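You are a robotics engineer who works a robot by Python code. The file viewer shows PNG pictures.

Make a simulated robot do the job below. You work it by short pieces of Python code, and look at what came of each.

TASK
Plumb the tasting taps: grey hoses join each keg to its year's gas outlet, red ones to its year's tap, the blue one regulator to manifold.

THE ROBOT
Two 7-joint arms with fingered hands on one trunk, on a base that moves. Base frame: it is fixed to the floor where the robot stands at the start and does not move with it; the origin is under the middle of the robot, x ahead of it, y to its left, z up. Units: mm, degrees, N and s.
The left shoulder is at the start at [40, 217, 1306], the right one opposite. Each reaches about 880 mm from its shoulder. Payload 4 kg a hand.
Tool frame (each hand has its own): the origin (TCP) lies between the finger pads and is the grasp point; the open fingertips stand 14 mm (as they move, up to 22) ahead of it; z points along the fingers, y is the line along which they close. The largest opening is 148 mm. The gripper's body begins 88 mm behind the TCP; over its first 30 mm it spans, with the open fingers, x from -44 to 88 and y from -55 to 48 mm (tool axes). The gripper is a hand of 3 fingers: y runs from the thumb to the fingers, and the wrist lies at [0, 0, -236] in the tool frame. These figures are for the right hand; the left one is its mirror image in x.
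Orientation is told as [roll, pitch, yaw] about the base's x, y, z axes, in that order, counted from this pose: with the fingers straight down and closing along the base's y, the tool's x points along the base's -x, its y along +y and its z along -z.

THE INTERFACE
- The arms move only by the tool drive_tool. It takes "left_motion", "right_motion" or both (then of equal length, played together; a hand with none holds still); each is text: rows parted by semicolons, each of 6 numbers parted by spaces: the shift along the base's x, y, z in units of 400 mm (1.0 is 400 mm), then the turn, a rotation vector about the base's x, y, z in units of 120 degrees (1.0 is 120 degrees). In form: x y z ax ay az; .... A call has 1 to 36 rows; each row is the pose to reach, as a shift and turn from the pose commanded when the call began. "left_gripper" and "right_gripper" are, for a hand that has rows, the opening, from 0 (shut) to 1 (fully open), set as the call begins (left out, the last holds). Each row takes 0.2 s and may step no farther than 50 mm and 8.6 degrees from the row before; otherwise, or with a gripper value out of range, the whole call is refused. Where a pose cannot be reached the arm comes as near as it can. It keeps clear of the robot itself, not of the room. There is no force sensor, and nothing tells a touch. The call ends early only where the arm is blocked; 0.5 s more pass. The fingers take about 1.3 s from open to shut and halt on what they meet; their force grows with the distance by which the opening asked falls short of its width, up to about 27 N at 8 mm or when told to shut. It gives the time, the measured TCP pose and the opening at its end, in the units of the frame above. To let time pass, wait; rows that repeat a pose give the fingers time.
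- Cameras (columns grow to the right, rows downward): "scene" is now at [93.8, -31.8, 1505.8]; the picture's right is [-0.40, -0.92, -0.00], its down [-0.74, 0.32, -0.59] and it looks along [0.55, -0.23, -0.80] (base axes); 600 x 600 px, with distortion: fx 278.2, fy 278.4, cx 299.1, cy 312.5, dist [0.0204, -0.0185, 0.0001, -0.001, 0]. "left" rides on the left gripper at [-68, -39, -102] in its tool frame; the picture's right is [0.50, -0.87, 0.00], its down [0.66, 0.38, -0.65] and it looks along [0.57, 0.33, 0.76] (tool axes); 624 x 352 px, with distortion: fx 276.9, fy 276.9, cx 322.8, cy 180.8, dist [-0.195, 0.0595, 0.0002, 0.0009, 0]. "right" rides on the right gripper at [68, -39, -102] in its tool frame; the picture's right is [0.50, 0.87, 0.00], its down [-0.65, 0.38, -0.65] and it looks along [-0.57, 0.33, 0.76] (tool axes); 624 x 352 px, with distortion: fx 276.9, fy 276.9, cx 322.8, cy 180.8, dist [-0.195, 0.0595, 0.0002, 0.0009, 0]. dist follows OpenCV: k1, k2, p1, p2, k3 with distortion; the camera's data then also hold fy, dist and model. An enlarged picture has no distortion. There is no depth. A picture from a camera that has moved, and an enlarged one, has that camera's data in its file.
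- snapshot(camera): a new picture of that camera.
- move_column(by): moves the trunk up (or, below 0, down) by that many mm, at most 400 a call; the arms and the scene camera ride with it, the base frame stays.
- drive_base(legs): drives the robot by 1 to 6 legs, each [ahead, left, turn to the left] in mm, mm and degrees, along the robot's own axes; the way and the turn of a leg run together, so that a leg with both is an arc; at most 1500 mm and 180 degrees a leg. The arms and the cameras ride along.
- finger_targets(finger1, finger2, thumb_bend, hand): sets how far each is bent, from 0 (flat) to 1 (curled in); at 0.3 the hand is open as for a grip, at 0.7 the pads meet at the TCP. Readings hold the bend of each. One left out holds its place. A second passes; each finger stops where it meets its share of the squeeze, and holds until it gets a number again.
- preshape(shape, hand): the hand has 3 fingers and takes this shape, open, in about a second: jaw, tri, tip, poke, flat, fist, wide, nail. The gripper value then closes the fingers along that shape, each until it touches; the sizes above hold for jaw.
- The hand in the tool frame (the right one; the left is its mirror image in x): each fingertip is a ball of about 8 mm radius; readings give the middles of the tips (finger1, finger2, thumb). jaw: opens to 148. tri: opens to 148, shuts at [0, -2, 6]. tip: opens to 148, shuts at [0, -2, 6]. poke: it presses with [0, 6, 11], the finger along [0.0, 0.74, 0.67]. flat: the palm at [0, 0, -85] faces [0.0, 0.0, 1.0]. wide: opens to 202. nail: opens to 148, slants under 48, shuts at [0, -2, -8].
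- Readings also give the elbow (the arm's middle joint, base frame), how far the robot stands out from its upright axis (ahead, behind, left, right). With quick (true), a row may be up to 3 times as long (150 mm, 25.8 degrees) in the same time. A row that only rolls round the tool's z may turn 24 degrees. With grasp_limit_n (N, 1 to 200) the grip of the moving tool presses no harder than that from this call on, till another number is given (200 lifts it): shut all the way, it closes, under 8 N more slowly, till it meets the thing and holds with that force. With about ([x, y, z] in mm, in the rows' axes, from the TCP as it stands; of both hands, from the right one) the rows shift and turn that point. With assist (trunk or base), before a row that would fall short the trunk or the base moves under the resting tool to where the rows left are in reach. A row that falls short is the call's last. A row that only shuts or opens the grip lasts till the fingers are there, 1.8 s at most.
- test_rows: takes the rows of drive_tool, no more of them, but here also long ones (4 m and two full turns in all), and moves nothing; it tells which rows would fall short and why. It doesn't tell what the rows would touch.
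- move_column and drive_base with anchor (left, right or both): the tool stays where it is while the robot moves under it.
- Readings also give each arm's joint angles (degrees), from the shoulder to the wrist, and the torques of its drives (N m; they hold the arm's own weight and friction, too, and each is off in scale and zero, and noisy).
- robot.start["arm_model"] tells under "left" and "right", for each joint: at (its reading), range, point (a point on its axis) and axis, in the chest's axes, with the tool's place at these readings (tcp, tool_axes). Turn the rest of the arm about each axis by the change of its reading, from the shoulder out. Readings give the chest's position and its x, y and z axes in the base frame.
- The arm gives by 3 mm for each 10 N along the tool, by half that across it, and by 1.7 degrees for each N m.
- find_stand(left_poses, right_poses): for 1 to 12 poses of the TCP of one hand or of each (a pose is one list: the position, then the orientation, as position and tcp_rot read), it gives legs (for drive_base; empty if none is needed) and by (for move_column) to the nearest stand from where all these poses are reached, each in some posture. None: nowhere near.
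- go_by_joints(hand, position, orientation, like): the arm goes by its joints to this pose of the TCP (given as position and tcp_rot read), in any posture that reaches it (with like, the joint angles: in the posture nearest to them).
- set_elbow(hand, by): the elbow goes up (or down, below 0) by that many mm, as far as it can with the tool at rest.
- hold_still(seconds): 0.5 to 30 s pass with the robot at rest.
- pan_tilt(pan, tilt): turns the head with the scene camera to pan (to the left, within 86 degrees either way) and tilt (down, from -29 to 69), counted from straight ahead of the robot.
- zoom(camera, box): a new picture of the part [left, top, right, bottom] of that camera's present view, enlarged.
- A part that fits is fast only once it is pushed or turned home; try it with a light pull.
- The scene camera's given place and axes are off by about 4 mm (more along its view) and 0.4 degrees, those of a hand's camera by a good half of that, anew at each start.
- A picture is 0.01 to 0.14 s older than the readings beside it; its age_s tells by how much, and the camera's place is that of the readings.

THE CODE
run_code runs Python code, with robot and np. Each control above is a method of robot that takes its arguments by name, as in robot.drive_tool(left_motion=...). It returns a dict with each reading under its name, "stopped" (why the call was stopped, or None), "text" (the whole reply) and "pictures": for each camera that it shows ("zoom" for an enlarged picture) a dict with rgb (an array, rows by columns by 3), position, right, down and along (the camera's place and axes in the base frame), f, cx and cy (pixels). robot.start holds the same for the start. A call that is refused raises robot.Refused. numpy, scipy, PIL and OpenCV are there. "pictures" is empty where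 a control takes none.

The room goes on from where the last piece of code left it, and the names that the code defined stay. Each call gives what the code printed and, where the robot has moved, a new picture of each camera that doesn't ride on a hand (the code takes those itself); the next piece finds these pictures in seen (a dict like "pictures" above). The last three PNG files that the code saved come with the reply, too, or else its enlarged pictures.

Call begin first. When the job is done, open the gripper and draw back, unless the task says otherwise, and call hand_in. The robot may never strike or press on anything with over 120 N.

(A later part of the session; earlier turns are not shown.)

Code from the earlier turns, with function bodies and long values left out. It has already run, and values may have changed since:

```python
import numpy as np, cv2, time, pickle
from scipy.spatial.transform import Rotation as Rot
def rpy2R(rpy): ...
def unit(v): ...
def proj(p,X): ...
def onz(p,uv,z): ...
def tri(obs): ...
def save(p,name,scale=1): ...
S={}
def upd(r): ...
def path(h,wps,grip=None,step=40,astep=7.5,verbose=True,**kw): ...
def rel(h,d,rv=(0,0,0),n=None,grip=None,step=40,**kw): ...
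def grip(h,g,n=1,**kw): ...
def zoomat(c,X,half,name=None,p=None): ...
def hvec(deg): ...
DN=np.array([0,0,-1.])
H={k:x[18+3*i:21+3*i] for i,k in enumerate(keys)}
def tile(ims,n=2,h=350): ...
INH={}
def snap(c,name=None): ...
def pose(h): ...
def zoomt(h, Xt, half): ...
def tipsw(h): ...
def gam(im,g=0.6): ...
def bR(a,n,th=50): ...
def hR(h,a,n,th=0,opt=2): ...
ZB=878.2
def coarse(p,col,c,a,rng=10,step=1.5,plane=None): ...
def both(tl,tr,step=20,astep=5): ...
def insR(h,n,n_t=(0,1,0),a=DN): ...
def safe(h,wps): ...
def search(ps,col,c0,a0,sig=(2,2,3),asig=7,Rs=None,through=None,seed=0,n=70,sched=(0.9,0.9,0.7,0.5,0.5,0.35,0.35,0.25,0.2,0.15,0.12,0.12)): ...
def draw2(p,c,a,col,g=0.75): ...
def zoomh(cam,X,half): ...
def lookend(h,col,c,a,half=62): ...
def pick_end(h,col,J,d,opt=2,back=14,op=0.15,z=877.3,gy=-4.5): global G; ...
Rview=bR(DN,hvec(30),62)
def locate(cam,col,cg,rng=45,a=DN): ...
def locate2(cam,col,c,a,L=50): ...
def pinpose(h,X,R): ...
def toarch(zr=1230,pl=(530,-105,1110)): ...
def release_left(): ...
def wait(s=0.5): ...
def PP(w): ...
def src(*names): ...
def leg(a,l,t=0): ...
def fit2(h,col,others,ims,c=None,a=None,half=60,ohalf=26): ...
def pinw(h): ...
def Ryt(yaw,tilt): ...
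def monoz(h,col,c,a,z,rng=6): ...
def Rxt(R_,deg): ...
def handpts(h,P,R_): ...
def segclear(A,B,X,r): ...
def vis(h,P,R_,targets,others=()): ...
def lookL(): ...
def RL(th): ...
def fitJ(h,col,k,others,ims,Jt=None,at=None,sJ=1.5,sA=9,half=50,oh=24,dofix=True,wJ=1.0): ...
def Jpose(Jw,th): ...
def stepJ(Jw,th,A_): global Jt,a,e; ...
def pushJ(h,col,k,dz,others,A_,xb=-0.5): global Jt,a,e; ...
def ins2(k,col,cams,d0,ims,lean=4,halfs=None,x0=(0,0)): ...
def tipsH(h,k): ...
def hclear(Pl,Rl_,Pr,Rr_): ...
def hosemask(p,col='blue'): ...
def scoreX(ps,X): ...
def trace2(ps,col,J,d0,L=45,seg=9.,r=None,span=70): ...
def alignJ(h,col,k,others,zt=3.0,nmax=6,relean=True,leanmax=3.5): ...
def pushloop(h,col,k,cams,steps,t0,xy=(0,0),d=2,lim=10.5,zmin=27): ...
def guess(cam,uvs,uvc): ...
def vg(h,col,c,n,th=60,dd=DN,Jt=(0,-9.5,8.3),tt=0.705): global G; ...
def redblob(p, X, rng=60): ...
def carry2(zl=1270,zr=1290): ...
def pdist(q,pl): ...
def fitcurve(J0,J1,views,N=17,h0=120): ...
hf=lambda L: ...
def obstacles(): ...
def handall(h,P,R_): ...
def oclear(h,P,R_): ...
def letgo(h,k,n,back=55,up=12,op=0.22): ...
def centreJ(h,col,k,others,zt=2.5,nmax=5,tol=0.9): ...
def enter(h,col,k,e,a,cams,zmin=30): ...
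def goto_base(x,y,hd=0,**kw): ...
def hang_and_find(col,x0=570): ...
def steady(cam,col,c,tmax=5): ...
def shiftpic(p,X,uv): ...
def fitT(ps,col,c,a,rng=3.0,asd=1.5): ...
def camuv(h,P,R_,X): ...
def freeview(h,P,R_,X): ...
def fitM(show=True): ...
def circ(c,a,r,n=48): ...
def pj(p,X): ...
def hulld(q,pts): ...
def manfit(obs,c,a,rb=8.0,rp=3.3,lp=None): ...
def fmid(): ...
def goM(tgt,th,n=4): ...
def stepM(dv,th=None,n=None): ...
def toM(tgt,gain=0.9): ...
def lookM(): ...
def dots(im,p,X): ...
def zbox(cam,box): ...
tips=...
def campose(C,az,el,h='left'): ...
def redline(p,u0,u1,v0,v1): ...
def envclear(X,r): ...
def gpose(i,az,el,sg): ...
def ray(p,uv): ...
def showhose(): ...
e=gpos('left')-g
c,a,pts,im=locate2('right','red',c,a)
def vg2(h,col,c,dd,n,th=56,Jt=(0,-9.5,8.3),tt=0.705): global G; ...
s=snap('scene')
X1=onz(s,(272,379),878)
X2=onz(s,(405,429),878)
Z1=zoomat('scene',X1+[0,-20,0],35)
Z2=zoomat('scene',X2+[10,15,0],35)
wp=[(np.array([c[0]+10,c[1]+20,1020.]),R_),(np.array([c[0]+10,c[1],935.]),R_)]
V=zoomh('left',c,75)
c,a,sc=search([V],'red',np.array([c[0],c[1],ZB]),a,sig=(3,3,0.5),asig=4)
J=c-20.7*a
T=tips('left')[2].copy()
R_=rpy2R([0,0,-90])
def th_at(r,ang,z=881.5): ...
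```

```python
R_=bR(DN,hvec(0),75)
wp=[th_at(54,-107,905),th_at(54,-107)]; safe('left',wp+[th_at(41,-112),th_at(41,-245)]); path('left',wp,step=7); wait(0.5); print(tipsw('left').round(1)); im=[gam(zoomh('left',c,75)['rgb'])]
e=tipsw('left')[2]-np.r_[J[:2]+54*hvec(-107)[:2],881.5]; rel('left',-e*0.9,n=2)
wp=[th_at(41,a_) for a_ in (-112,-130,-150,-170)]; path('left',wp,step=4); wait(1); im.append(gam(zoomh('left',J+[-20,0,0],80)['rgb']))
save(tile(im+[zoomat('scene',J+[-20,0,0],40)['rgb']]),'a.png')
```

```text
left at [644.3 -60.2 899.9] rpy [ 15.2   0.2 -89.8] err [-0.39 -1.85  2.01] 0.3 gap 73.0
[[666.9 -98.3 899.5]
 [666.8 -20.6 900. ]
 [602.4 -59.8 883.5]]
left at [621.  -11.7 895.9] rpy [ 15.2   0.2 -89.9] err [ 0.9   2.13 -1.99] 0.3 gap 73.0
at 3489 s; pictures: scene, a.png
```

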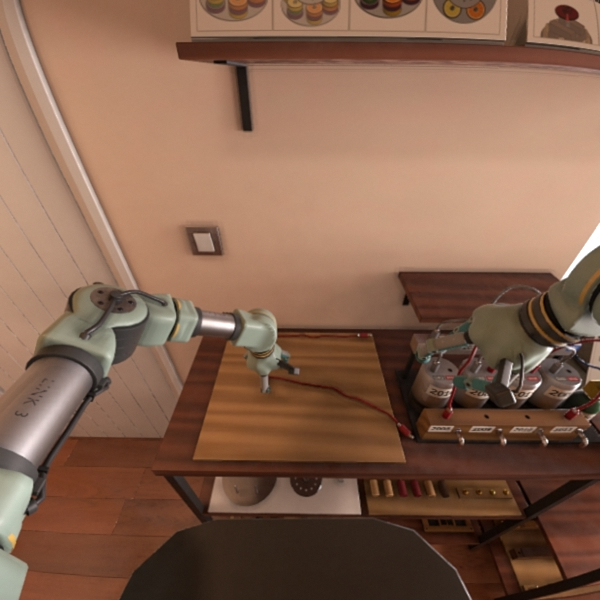

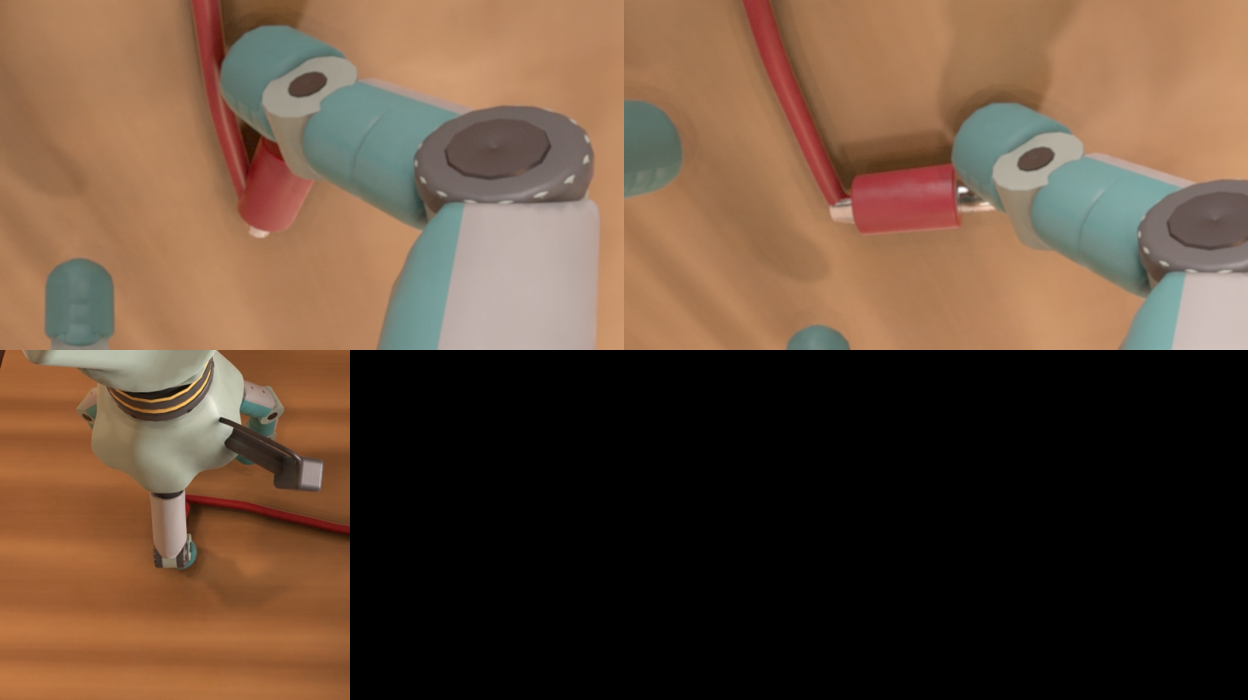

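```python
wp=[th_at(41,a_,882.5) for a_ in (-190,-210,-230,-250)]; path('left',wp,step=4); wait(0.7); rel('left',[-6,-4,0],n=2); rel('left',[0,0,40],n=4)
R_=bR(DN,hvec(0),80); path('left',[(np.array([612,-15,930.]),R_)],grip=0.42,step=10); wait(1)
V=zoomh('left',J+[0,10,0],70); c=J+20.7*hvec(92); c[2]=ZB; c=coarse(V,'red',c,hvec(92),12,1.5); c=onz(V,proj(V,c),ZB)
c,a,J,d,im=lookend('left','red',c,hvec(92)); save(tile([im]),'a.png'); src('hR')
```

```text
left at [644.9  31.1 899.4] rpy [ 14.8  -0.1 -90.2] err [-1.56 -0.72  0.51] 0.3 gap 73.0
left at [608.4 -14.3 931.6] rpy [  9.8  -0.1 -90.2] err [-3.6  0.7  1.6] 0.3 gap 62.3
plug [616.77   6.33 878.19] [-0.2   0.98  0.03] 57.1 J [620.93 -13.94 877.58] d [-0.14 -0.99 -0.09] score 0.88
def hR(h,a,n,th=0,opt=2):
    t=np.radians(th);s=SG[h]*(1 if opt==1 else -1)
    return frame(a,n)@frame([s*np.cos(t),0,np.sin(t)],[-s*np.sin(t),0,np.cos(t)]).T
at 3498 s; pictures: scene, a.png
```

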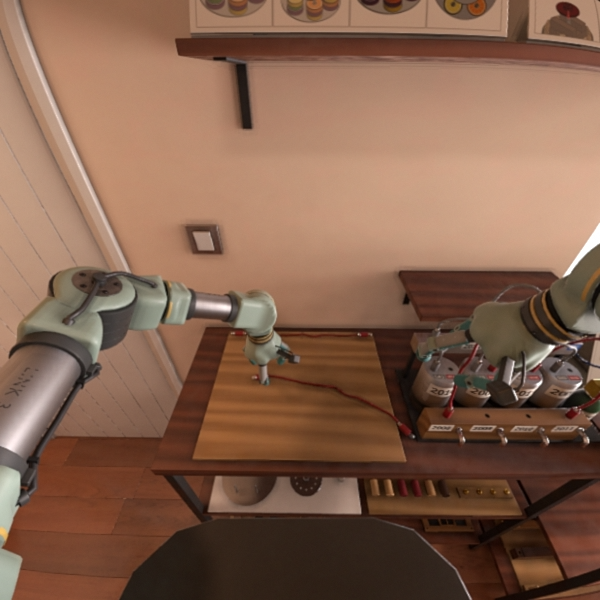

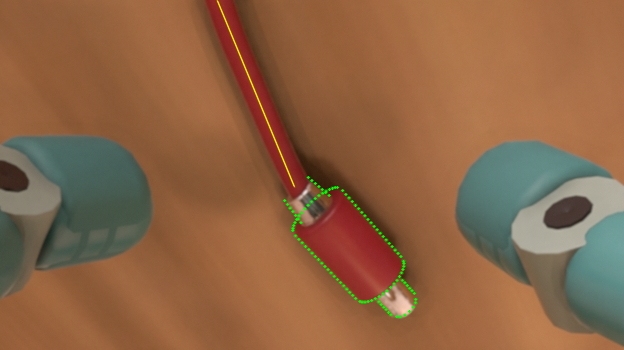

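```python
rel('left',[0,0,25],n=3); r=upd(robot.move_column(by=-55,anchor='both')); print(r.get('stopped'),S['trunk travel left (down, up)'],pose('left')[0])
R_=hR('left',-unit(d*[1,1,0]),DN,opt=2); G=np.array([0,-4.5,6.]); wp=[(J+17*d+[0,0,42]-R_@G,R_)]; safe('left',wp); path('left',wp,grip=0.42,step=12); wait(1)
c,a,J,d,im0=lookend('left','red',c,a)
im=pick_end('left','red',J,d,back=13); save(tile([im0]+im),'a.png')
```

```text
None [-440.0, 65.0] [610.3 -14.1 956.2]
left at [624.9 -32.7 924.9] rpy [  0.1  -0.1 -98.3] err [ 1.92 -1.36  0.84] 0.2 gap 62.3
plug [617.73   6.06 878.14] [-0.22  0.97  0.07] 57.1 J [622.27 -14.09 876.71] d [-0.15 -0.98 -0.09] score 0.89
[-0.82 -0.32 14.88]
[ 0.2  -1.8   0.55] [878.75 878.05 877.82]
[-5.5  7.   5.7  6.9  4.9  5.3 -0.2 -9.2  5.3] 1.6
[ 0.9  6.   3.2  6.9  3.3  5.2 -0.2 -9.2  5.3] 1.3
at 3514 s; pictures: scene, a.png
```

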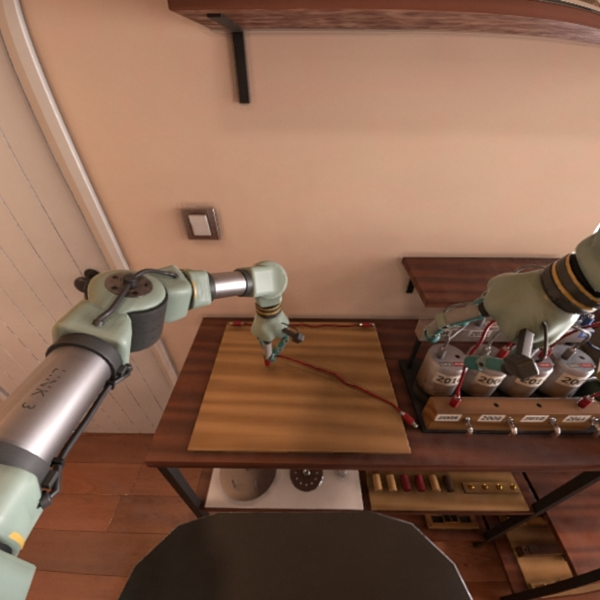

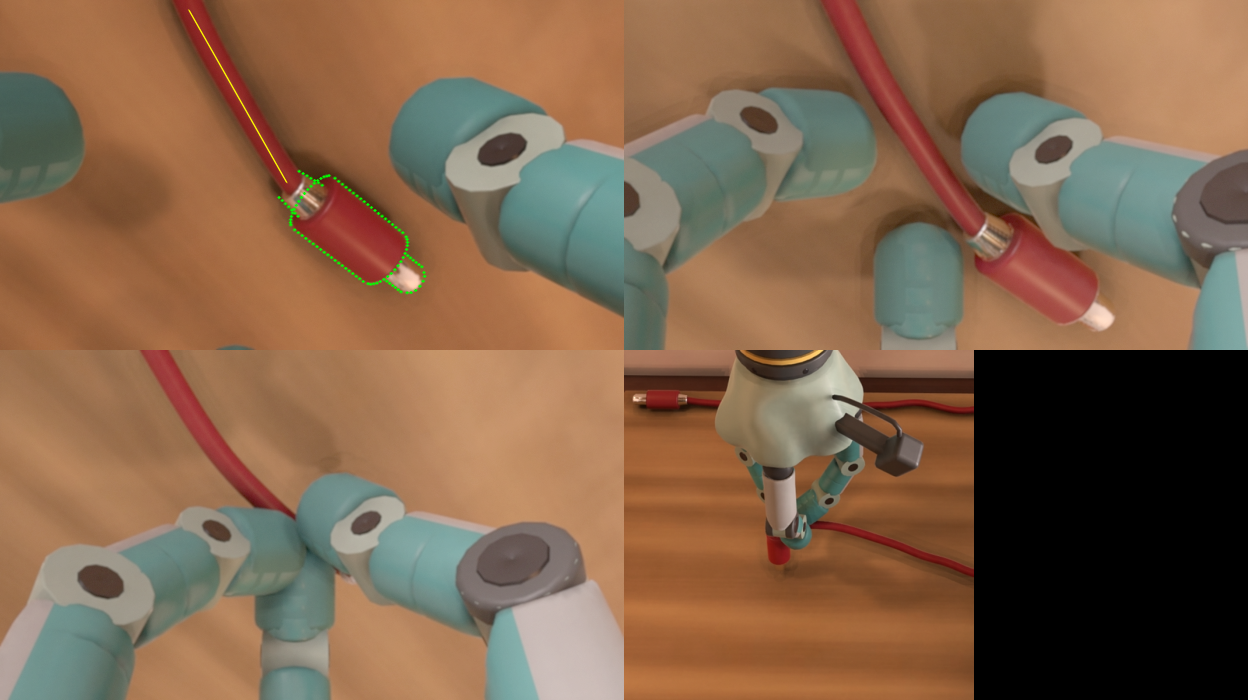

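```python
rel('left',[-12,-25,0],n=4); r=upd(robot.move_column(by=50)); print(S['trunk travel left (down, up)'],pose('left')[0],tips('left').ravel())
c,a,pts=hang_and_find('red',585)
```

```text
[-490.0, 15.0] [610.4 -58.1 972.7] [ 0.9  6.   3.2  6.9  3.3  5.2 -0.2 -9.2  5.3]
left at [ 501.1  -88.8 1381.7] rpy [  49.9   -6.8 -108.3] err [1.1 1.2 1.7] 0.2 gap 1.3
[ 0.9  6.   3.2  6.9  3.3  5.2 -0.2 -9.2  5.3]
right at [ 429.9 -310.  1131.5] rpy [ 28.    0.2 -59.8] err [-0.1  0.   1.5] 0.3 gap 57.9
located [ 538.48 -184.19 1033.31] [-0.04  0.01 -1.  ] [42.2, 35.4] t -16.0 7.338993549346924
plug [ 531.91 -184.24 1035.13] [-0.03  0.01 -1.  ] [47.7, 45.5] trace 1.98 [[0.6, -0.2, 20.7], [0.1, -4.1, 28.8], [-0.4, -7.2, 37.2], [-0.1, -9.6, 45.9], [0.3, -10.5, 54.8], [0.6, -10.6, 63.8], [0.9, -9.8, 72.8]]
at 3543 s; pictures: scene, z.png
```

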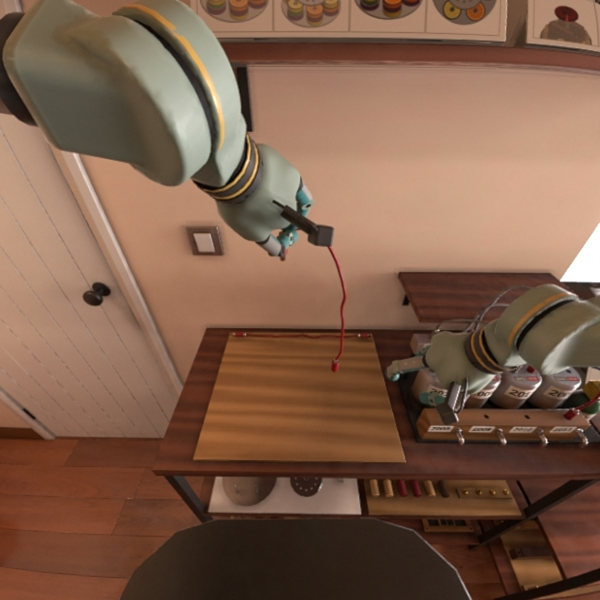

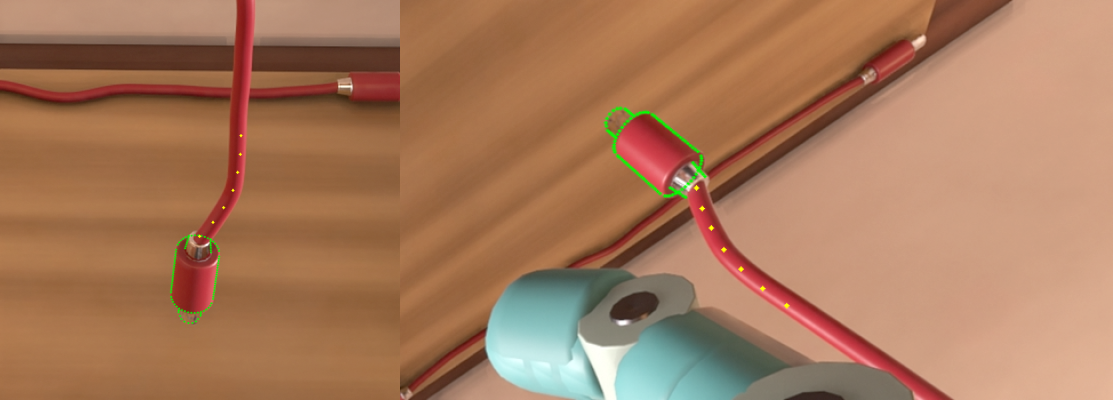

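```python
c=steady('right','red',c); print(tips('left').ravel())
ims=vg('right','red',c,hvec(65),th=56,Jt=(0,-9.0,8.3)); save(tile(ims),'a.png')
```

```text
steady [ 533.2 -185.2 1036.4] [0.1 0.  0. ] [49.4, 48.2]
[ 0.9  6.   3.2  6.9  3.3  5.2 -0.2 -9.2  5.3]
mono [ 532.22 -185.33 1036.25] atz [ 532.01 -185.47 1036.44] [51.4] J tool [ 1.02 12.65 26.42]
mono [ 531.29 -183.78 1037.68] atz [ 532.6  -183.12 1036.44] [55.3] J tool [ 0.32 -8.53  7.69]
[  7.1   4.    6.1  -6.6   3.9   4.5  -0.2 -27.7   6.3]
[  7.2   4.5   5.2  -7.    6.1   6.5   0.5 -11.    7.5]
plug [ 535.2  -168.63 1037.32] [ 0.51  0.45 -0.73] [42.1] tool (array([ 4.15, -7.83, 32.07]), array([-0.27,  0.11,  0.96]))
at 3564 s; pictures: scene, a.png
```

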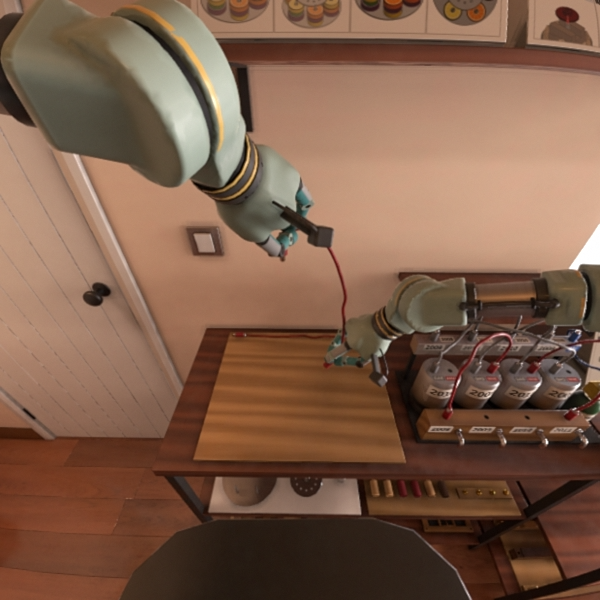

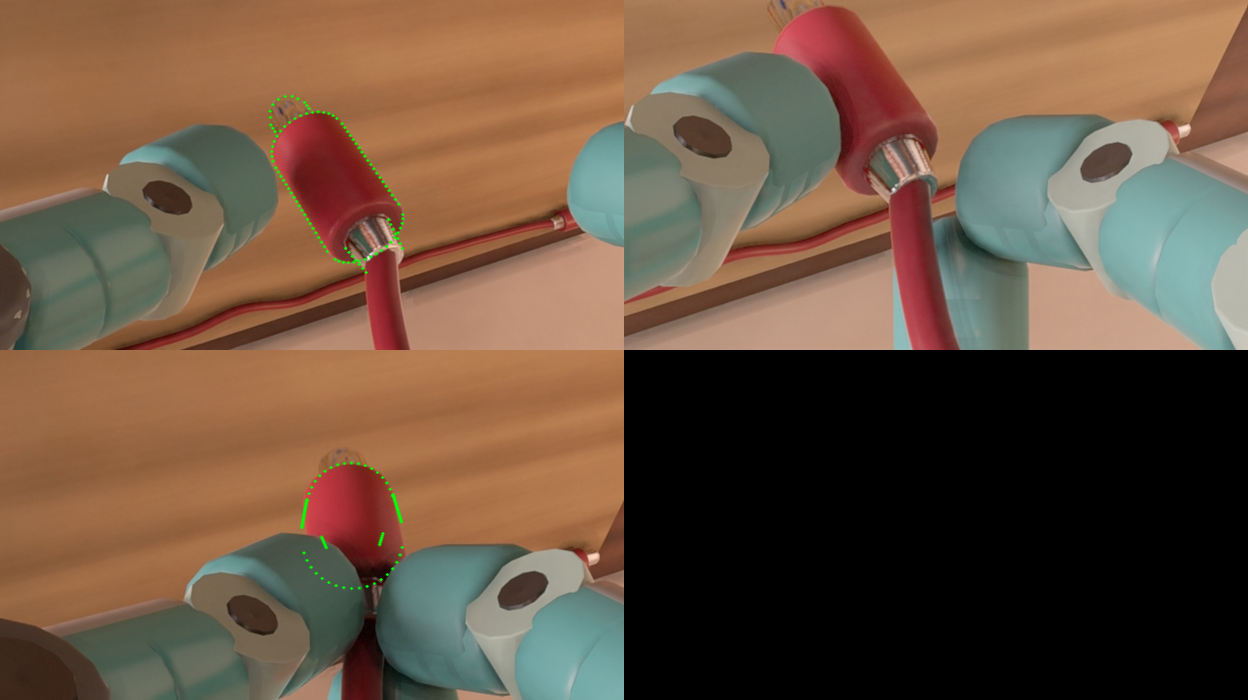

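```python
toarch(); T=tips('right'); print(T.ravel())
save(tile([gam(zoomt('right',[0,-4,14],60)['rgb']),zoomat('scene',np.array([520,-200,1220.]),100)['rgb']]),'a.png')
```

```text
left at [ 511.   -77.8 1287.7] err [-0.35 -3.2   0.32] 0.4 q [ 136.   16. -115.  111.  118.  -73.  112.] elbow [ 307.  193. 1572.]
right at [ 517.  -225.6 1141. ] err [-1.73 -4.68 -0.05] 0.2 q [ 109.   47. -113.  111.  118.  -54.    5.] elbow [ 307. -563. 1399.]
left at [ 531.1 -102.2 1107.3] err [ 1.1  2.8 -2.7] 0.2 q [ 110.    6. -117.   82.  138.  -82.   91.] elbow [ 398.  131. 1433.]
right at [ 500.8 -267.7 1229.5] err [ 0.8  2.3 -0.5] 0.3 q [ 121.   51. -111.  108.  138.  -72.    1.] elbow [ 265. -578. 1442.]
[  6.5   3.5   6.5  -7.    6.1   6.5   0.5 -11.    7.5]
at 3573 s; pictures: scene, a.png
```

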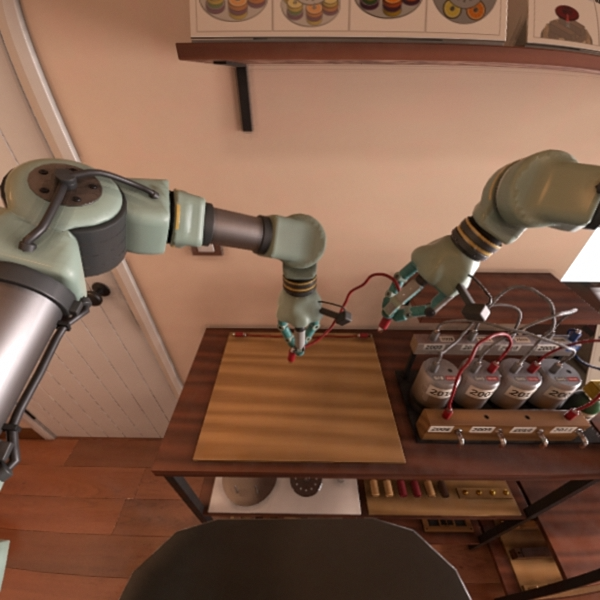

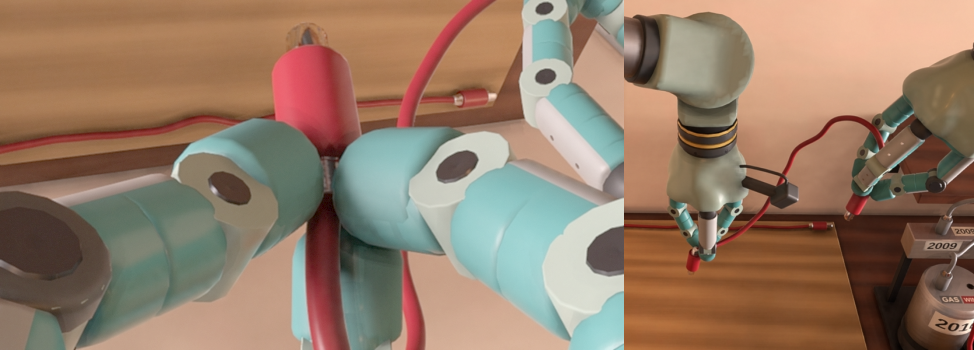

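```python
release_left(); rel('right',[45,0,70],n=10); wait(8); print(tips('right').ravel())
s=snap('scene'); l=snap('left'); save(gam(l['rgb']),'a.png')
```

```text
left at [ 429.4  -17.6 1131.4] rpy [  27.7   -0.1 -125. ] err [-0.6  2.4  1.4] 0.3 gap 74.3
[  8.1   4.9   5.8  -7.6   5.8   6.    0.4 -10.4   7.3]
at 3609 s; pictures: scene, a.png
```

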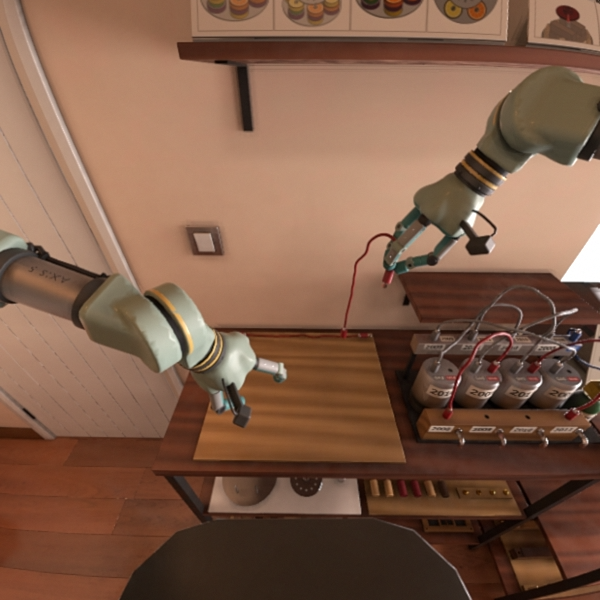

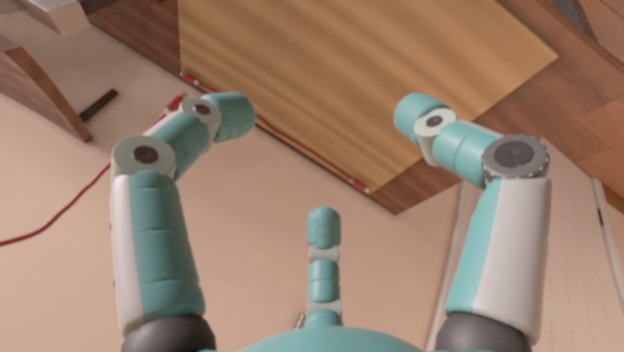

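```python
X,r=tri([(s,(343,333)),(l,(175,104))]); print(X,r)
R_=bR(DN,hvec(-45),57); wp=[(X+[0,0,20.7]-130*hvec(-45)+[-14,-14,50],R_)]; safe('left',wp); path('left',wp,grip=0.5,step=18); wait(2)
c,a,im,sc=locate('left','red',X,20)
c,a,pts,im2=locate2('left','red',c,a); print(tips('right').ravel())
save(tile(im2+[gam(zoomt('right',[0,-4,14],60)['rgb'])]),'a.png')
```

```text
[ 650.51 -220.   1021.84] [1.21 1.21]
left at [ 547.1 -143.6 1094.9] rpy [  33.1    0.2 -135. ] err [ 2.52 -1.53  2.36] 0.2 gap 74.3
located [ 651.85 -222.82 1021.72] [-0.   -0.03 -1.  ] [16.6, 50.3] t 4.0 3.562112808227539
plug [ 649.59 -221.95 1023.4 ] [-0.06  0.01 -1.  ] [16.0, 53.3] trace 2.00 [[1.2, -0.1, 20.7], [1.7, -0.2, 29.7], [2.2, -0.2, 38.6], [2.7, -0.3, 47.6], [3.3, -0.3, 56.6], [3.8, -1.2, 65.6], [4.3, -2.0, 74.5]]
[  8.1   4.9   5.8  -7.6   5.8   6.    0.4 -10.4   7.3]
at 3613 s; pictures: scene, a.png
```

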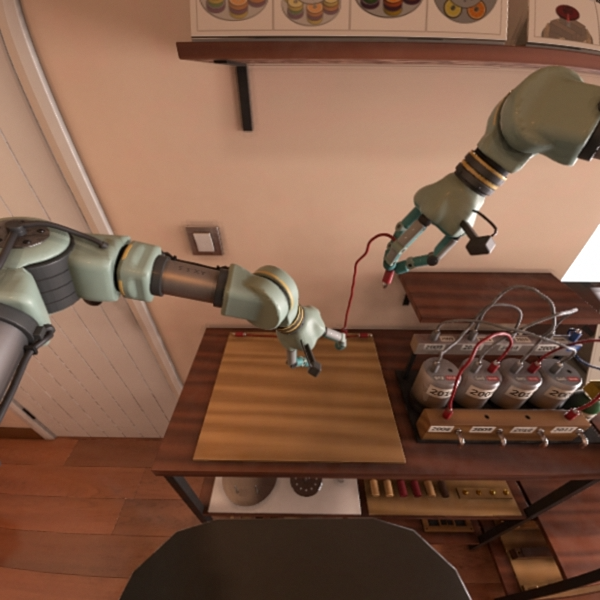

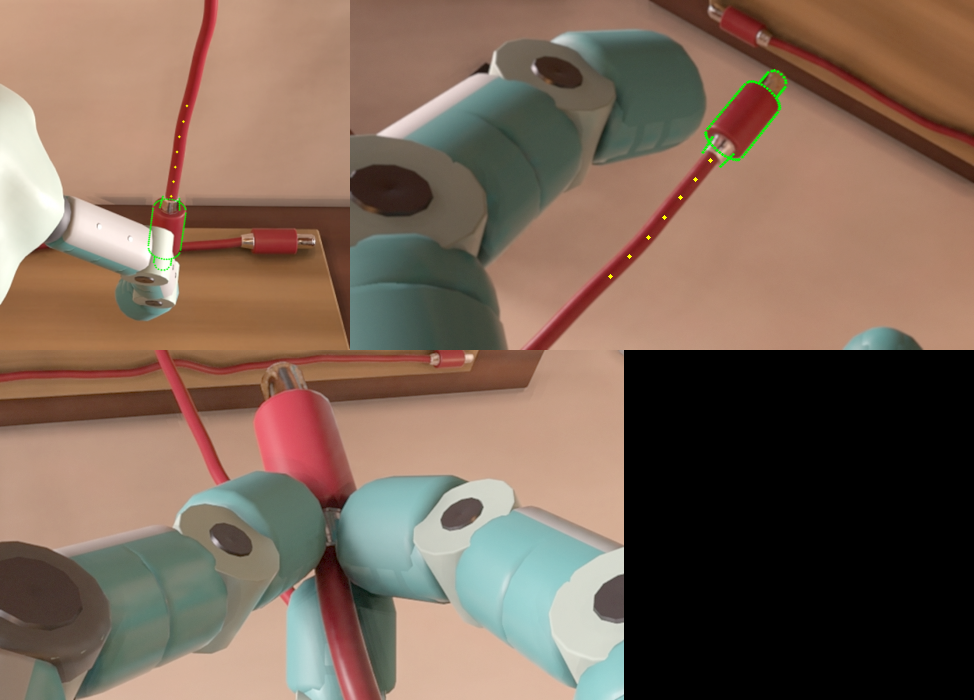

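```python
c=np.array([650.5,-222,1022.6]); ims=vg('left','red',c,hvec(-45),th=57); save(tile(ims),'a.png'); print(tips('right').ravel())
```

```text
mono [ 649.88 -222.64 1023.86] atz [ 651.53 -223.07 1022.6 ] [53.3] J tool [ 0.66 16.24 29.4 ]
mono [ 652.79 -221.53 1023.27] atz [ 653.55 -221.62 1022.6 ] [52.1] J tool [ 0.37 -9.42  8.03]
[ -7.2   3.9   5.5   6.7   3.9   4.8   0.5 -28.2   5.9]
[ -5.4   5.8   6.6   7.2   5.2   5.2   0.4 -12.6   8.3]
plug [ 660.89 -234.48 1022.19] [ 0.72 -0.21 -0.67] [41.6] tool (array([-3.37, -9.  , 33.55]), array([0.36, 0.18, 0.91]))
[  8.1   4.9   5.8  -7.6   5.8   6.    0.4 -10.4   7.3]
at 3626 s; pictures: scene, a.png
```

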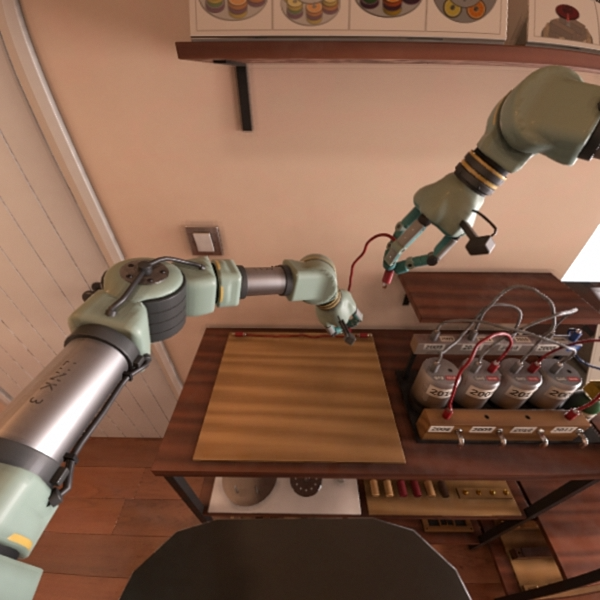

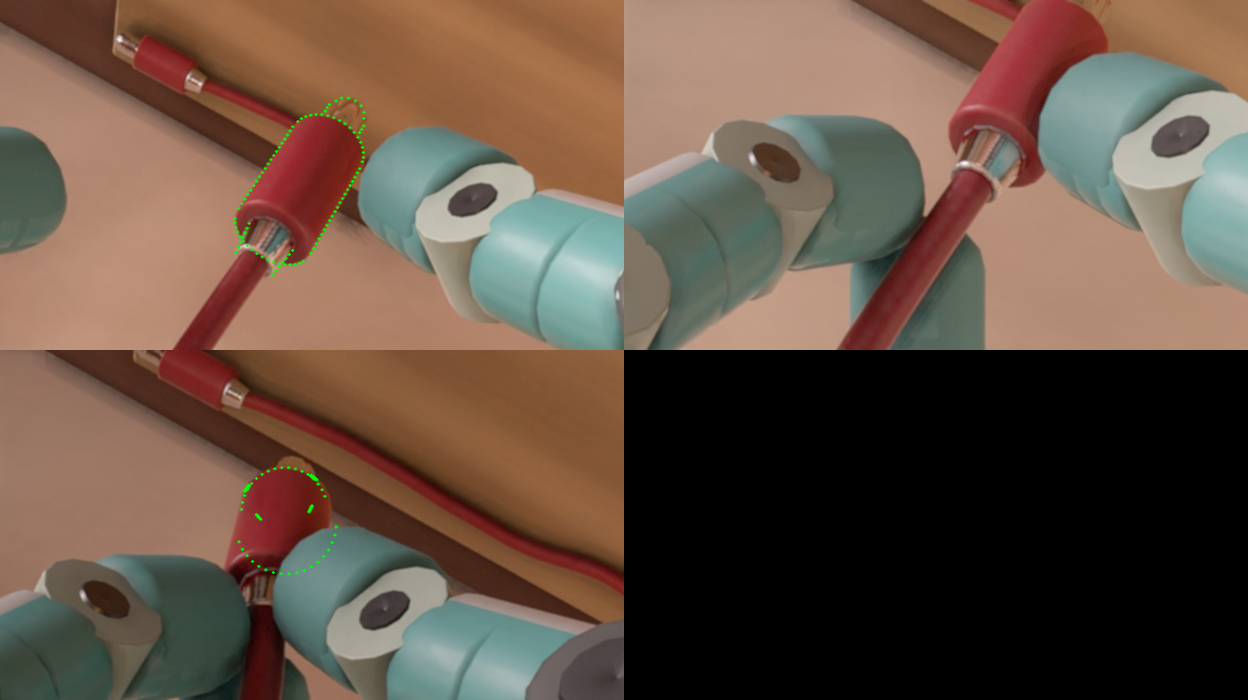

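```python
INH['left']=(np.array([0,-8,32.]),unit([0.03,-0.2,0.98])); INH['right']=(np.array([1,-5,31.]),unit([0,-0.15,0.98]))
carry2(); wait(1)
ok=all(abs(tips(h_)[0,0]-tips(h_)[1,0])<17.5 and tips(h_)[2,1]<-8.5 for h_ in ('left','right')); print(ok)
if ok:
    goto_base(-25,-540,0); wait(1); print(tips('left').ravel(),tips('right').ravel())
save(zoomat('scene',np.array([500,-560,1080.]),110)['rgb'],'a.png')
```

```text
left at [ 642.8 -124.7 1145.3] err [-2.84 -0.36  0.13] 0.2 q [ 101.   18. -103.   84.  104.  -59.   41.] elbow [ 402.  204. 1382.]
right at [ 526.8 -258.8 1289.7] err [ 0.4 -0.1 -0.3] 0.1 q [ 126.   45. -109.   97.  148.  -80.    0.] elbow [ 278. -550. 1471.]
left at [ 470.9   14.1 1270.2] err [ 3.  -0.7  0.2] 0.5 q [ 126.   34. -105.  106.  145.  -91.   39.] elbow [ 312.  300. 1499.]
right at [ 466.9 -234.9 1291.2] err [-1.   0.3  1.2] 0.5 q [ 138.   32. -121.  105.  153.  -86.   28.] elbow [ 274. -487. 1552.]
[ -5.4   5.8   6.6   7.2   5.2   5.2   0.2 -12.2   7.5] [  7.7   3.6   6.3  -8.5   5.3   5.6   0.4 -10.4   7.3]
True
base [-23.5, -530.6, -0.7] None
[ -5.4   5.8   6.6   7.2   5.2   5.2   0.2 -12.2   7.5] [  7.7   3.6   6.3  -8.5   5.3   5.6   0.4 -10.4   7.3]
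at 3646 s; pictures: scene, a.png
```

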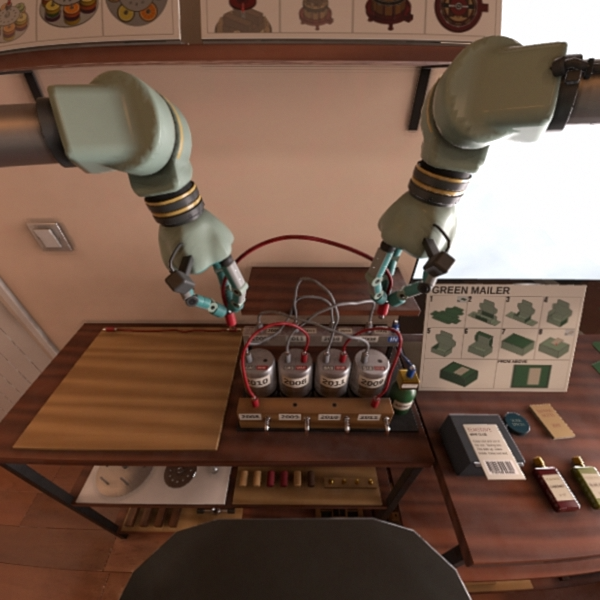

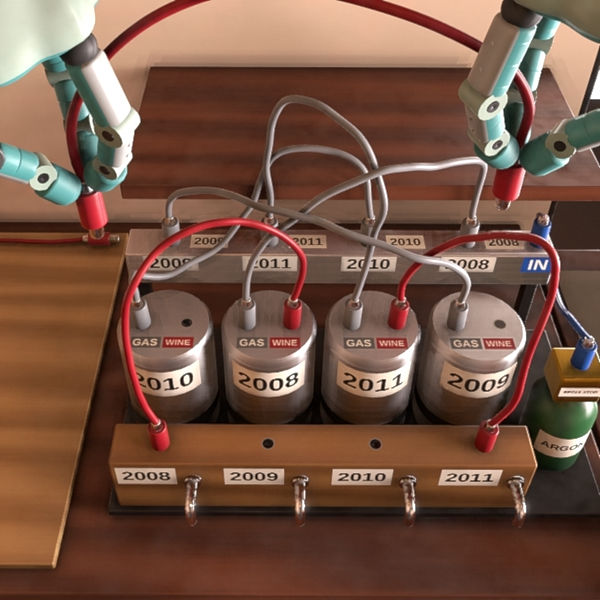

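```python
k='T2010'; h='right'
Rr=insR('right',hvec(35)); Rl=bR(DN,hvec(-65),70)
PR=pinpose('right',H[k]+[0,0,25],Rr); PL=(np.array([400,-440,1165.]),Rl)
print(PR[0],oclear('right',*PR),oclear('left',*PL)); safe('right',[PR]); safe('left',[PL])
both((np.array([405,-435,1230.]),Rl),(PR[0]+[-25,-10,100],Rr),step=12,astep=4)
both(PL,PR,step=10,astep=4); wait(1.5)
ims=[]; e,a=fitJ(h,'red',k,['scene','left'],ims,Jt=(0.5,-1.5,11),at=(0,-0.15,0.98),sJ=2.5,sA=8,wJ=0.3)
save(tile(ims),'a.png')
```

```text
[ 454.61 -627.86 1024.01] 31.016227095325206 76.14298783529506
left at [ 406.  -433.2 1228.5] err [ 1.   1.8 -1.5] 0.3 q [ 119.   42. -100.  122.  130.  -79.   36.] elbow [ 277.  -96. 1454.]
right at [ 429.6 -635.8 1124.1] err [-0.01  2.06  0.09] 0.3 q [ 124.   25. -128.  117.  120.  -61.   60.] elbow [ 305. -883. 1498.]
left at [ 398.1 -441.2 1166.6] err [-1.9 -1.2  1.6] 0.5 q [ 111.   42. -103.  126.  118.  -74.   40.] elbow [ 295.  -99. 1423.]
right at [ 455.6 -630.5 1024.8] err [ 0.99 -2.64  0.79] 0.3 q [ 108.   23. -128.  111.  104.  -58.   65.] elbow [ 342. -875. 1413.]
pin [ 7.7  0.  23.6] lean [5.9 8.3] J [ 3.1 -6.5 67.8] Jt [-4.  -2.5 11.4] at [0.06 0.01 1.  ] [19, -7, 35] tq 17.98 [  7.7   3.6   6.3  -8.5   5.3   5.6   0.4 -10.4   7.3]
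at 3655 s; pictures: scene, a.png
```

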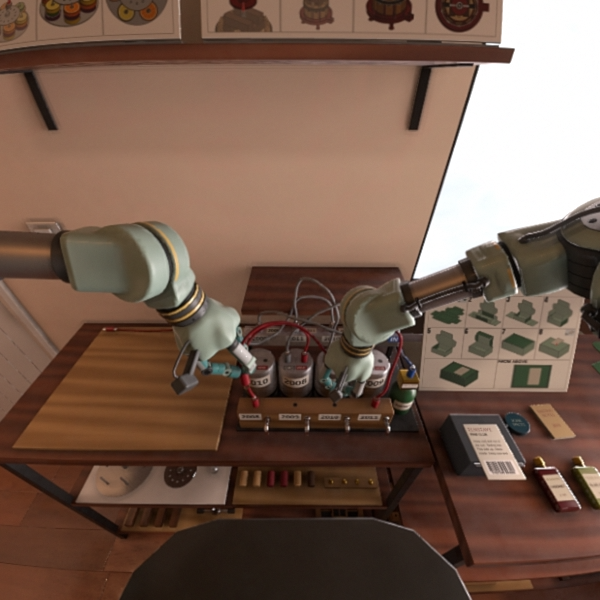

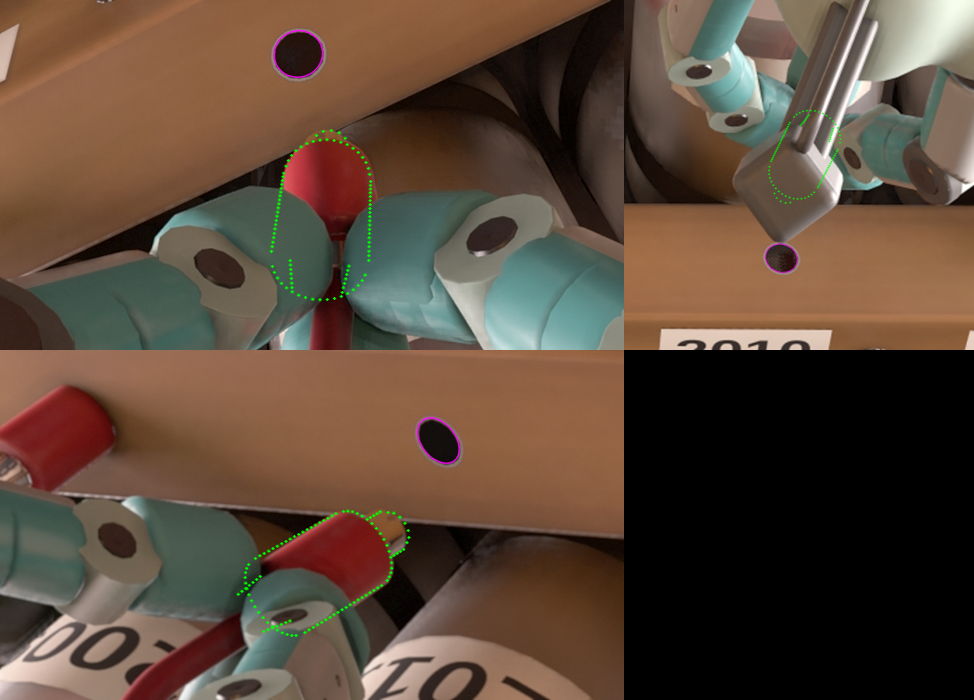

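```python
e,a=fitJ(h,'red',k,['left'],ims,Jt=(0.5,-1.5,11),at=(0,-0.05,0.98),sJ=2.0,sA=6,wJ=0.4)
P,R_=pose(h); Rn=Rot.from_euler('z',-17,degrees=True).as_matrix()@Rot.from_rotvec(np.cross(a,DN)*0.7).as_matrix()@R_
wp=[pinpose(h,H[k]+[0,0,12],Rn)]; safe(h,wp); path(h,wp,step=6,astep=3); wait(1)
e,a=fitJ(h,'red',k,['scene','left'],ims,sJ=2.0,sA=6,wJ=0.4)
save(tile(ims),'a.png')
```

```text
pin [ 7.6 -1.8 23.7] lean [7.3 0.5] J [ 1.9 -2.2 68.3] Jt [ 0.2 -1.1 11.2] at [-0.06 -0.05  1.  ] [20, 38] tq 17.98 [  7.7   3.6   6.3  -8.5   5.3   5.6   0.4 -10.4   7.3]
right at [ 451.1 -627.3 1011.9] rpy [  4.7   2.4 -71.8] err [-1.37  0.1   0.42] 0.6 gap 2.2
pin [ 1.3 -0.6 11.9] lean [ 4.4 -2.6] J [-2.1  1.5 56.6] Jt [ 1.6 -1.2 11.4] at [-0.11 -0.02  0.99] [20, 24, 32] tq 18.46 [  7.7   3.6   6.3  -8.5   5.3   5.6   0.4 -10.4   7.3]
at 3657 s; pictures: scene, a.png
```

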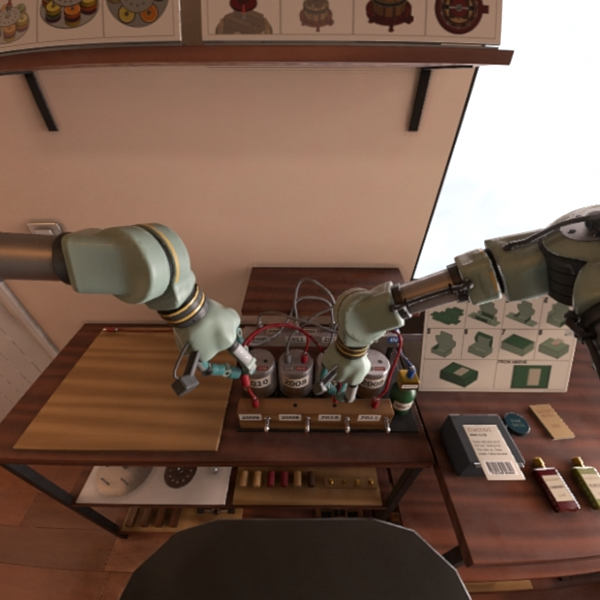

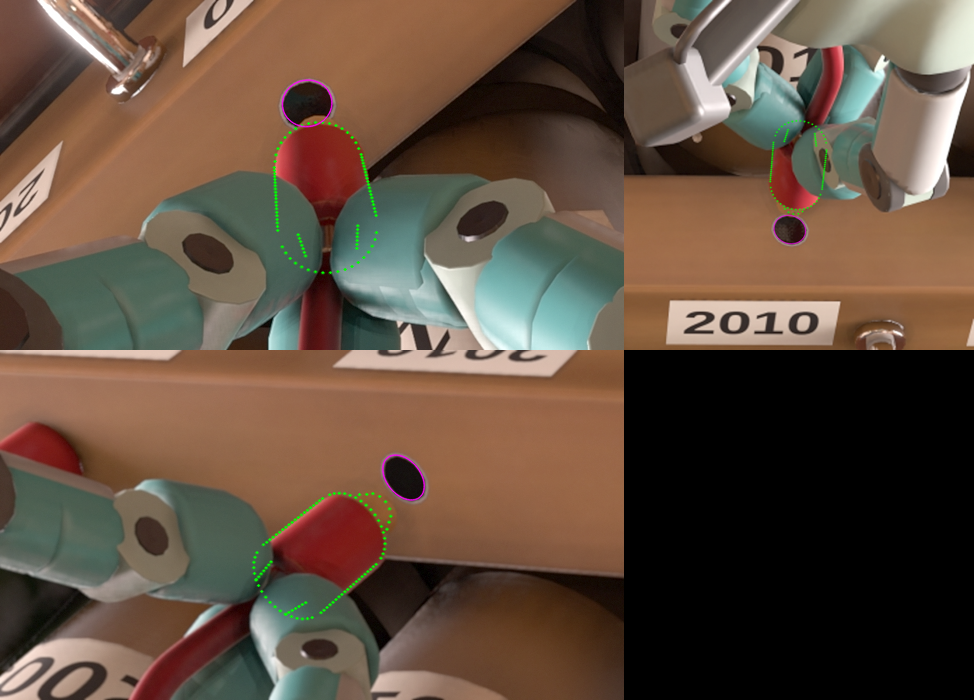

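```python
e,a=centreJ(h,'red',k,['scene','left'],tol=0.8); print(tipsH(h,k).round(1))
save(tile(ims),'a.png')
```

```text
pin [ 2.8 -1.3 11.4] lean [ 7.1 -4.1] J [-2.8  1.9 55.8] Jt [ 2.2 -1.8 12.2] at [-0.15  0.02  0.99] [20, 23, 30] tq 18.46 [  7.7   3.6   6.3  -8.5   5.3   5.6   0.4 -10.4   7.3]
pin [-0.5  0.8  4.2] lean [ 4.8 -1.8] J [-4.3  2.3 48.9] Jt [ 1.2 -1.6 10.9] at [-0.1  -0.01  0.99] [18, 23, 32] tq 18.46 [  7.7   3.6   6.3  -8.5   5.3   5.6   0.4 -10.4   7.3]
pin [0.5 0.4 3.2] lean [ 6.7 -1.4] J [-4.8  1.5 47.7] Jt [ 1.3 -1.9 11.4] at [-0.1   0.02  0.99] [19, 22, 32] tq 18.32 [  7.7   3.6   6.3  -8.5   5.3   5.6   0.4 -10.4   7.3]
pin [-1.3  1.1  2.5] lean [ 3.  -0.1] J [-3.7  1.1 47.4] Jt [-0.  -0.4 11.8] at [-0.06 -0.03  1.  ] [21, 21, 35] tq 18.61 [  7.7   3.6   6.3  -8.5   5.3   5.6   0.4 -10.4   7.3]
pin [-0.5 -0.3  2.9] lean [ 4.6 -1.9] J [-4.1  1.2 47.6] Jt [ 1.2 -1.  11.8] at [-0.1  -0.01  0.99] [20, 23, 33] tq 18.24 [  7.7   3.6   6.3  -8.5   5.3   5.6   0.4 -10.4   7.3]
[[ -2.1   8.4  53.7]
 [  4.5  -6.5  53.8]
 [-13.1  -2.8  51.2]]
at 3664 s; pictures: scene, a.png
```

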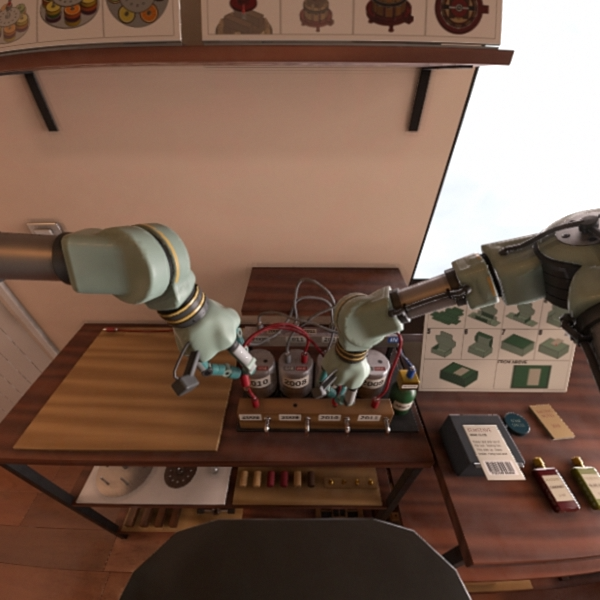

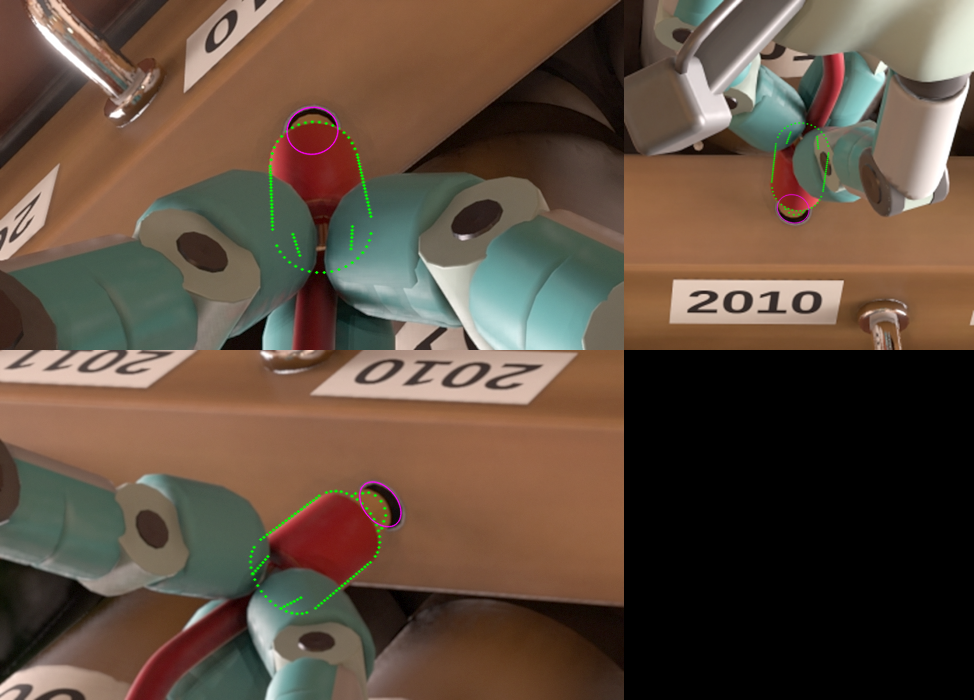

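```python
t0,off=enter(h,'red',k,e,a,['left','scene'])
d,A_=pushloop(h,'red',k,['left','scene'],(2,2.5,2.5,2.5,2.5,2.5,2.5,2.5),t0,xy=(0.3,-0.8),d=3.5,zmin=31)
save(tile(A_+[gam(zoomt(h,[0,-4,24],50)['rgb'])]),'a.png')
```

```text
tips-J [ 0.6 -1.5]
dtq 0.8
 tips [ 2.6 -0.2 43.4] dtq 1.8 [ 7.3  4.6  6.8 -8.   5.6  5.8  0.5 -8.8  6.9] T2010 depth 3.4 lean -3.0 -0.9 J [ 2.5  0.6 41.4] sc [33, 27]
 tips [ 1.8 -0.9 42.4] dtq 1.5 [ 9.3  4.4  5.9 -9.5  5.7  5.9  0.  -8.8  4.8] T2010 depth 3.7 lean -0.3 0.3 J [ 0.3 -0.4 41.2] sc [30, 20]
 tips [ 1.2 -2.  40.9] dtq 3.5 [  4.6   5.8   4.8 -13.5   6.5   7.2   0.6  -7.1   7.4] T2010 depth 4.5 lean 3.9 -6.2 J [-2.7  4.  40.1] sc [30, 11]
 tips [ 2.4  0.5 39.4] dtq 3.5 [  5.3   7.2   6.2 -11.1   9.2   7.1   0.   -6.1   8. ] T2010 depth 8.3 lean 0.1 -2.5 J [ 0.4  1.6 36.6] sc [22, 23]
 tips [-3.6  0.9 37.5] dtq 5.6 [ 13.1  -1.4   4.7  -5.6   3.8   6.5   0.5 -10.4   5.2] T2010 depth 9.2 lean 8.9 -6.1 J [-5.2  3.2 35.1] sc [24, 16]
 tips [-0.8 -2.2 35.5] dtq 5.9 [ 12.1   2.8   5.8  -6.9   1.6   5.1  -0.2 -10.9   5.7] T2010 depth 11.5 lean -0.2 -3.3 J [-0.1  2.3 33.3] sc [31, 16]
 tips [-1.5 -1.4 36.6] dtq 8.2 [11.2  2.8  5.7 -7.   2.   5.6  0.  -9.   5.6] T2010 depth 11.0 lean 3.6 -8.6 J [-1.8  4.6 33.5] sc [29, 23]
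 tips [-0.9 -0.8 35.7] dtq 11.4 [ 10.4   2.1   4.9  -8.5   2.1   5.6   0.4 -10.9   6.4] T2010 depth 11.1 lean 3.8 -11.3 J [-1.8  6.3 33.1] sc [30, 21]
at 3684 s; pictures: scene, a.png
```

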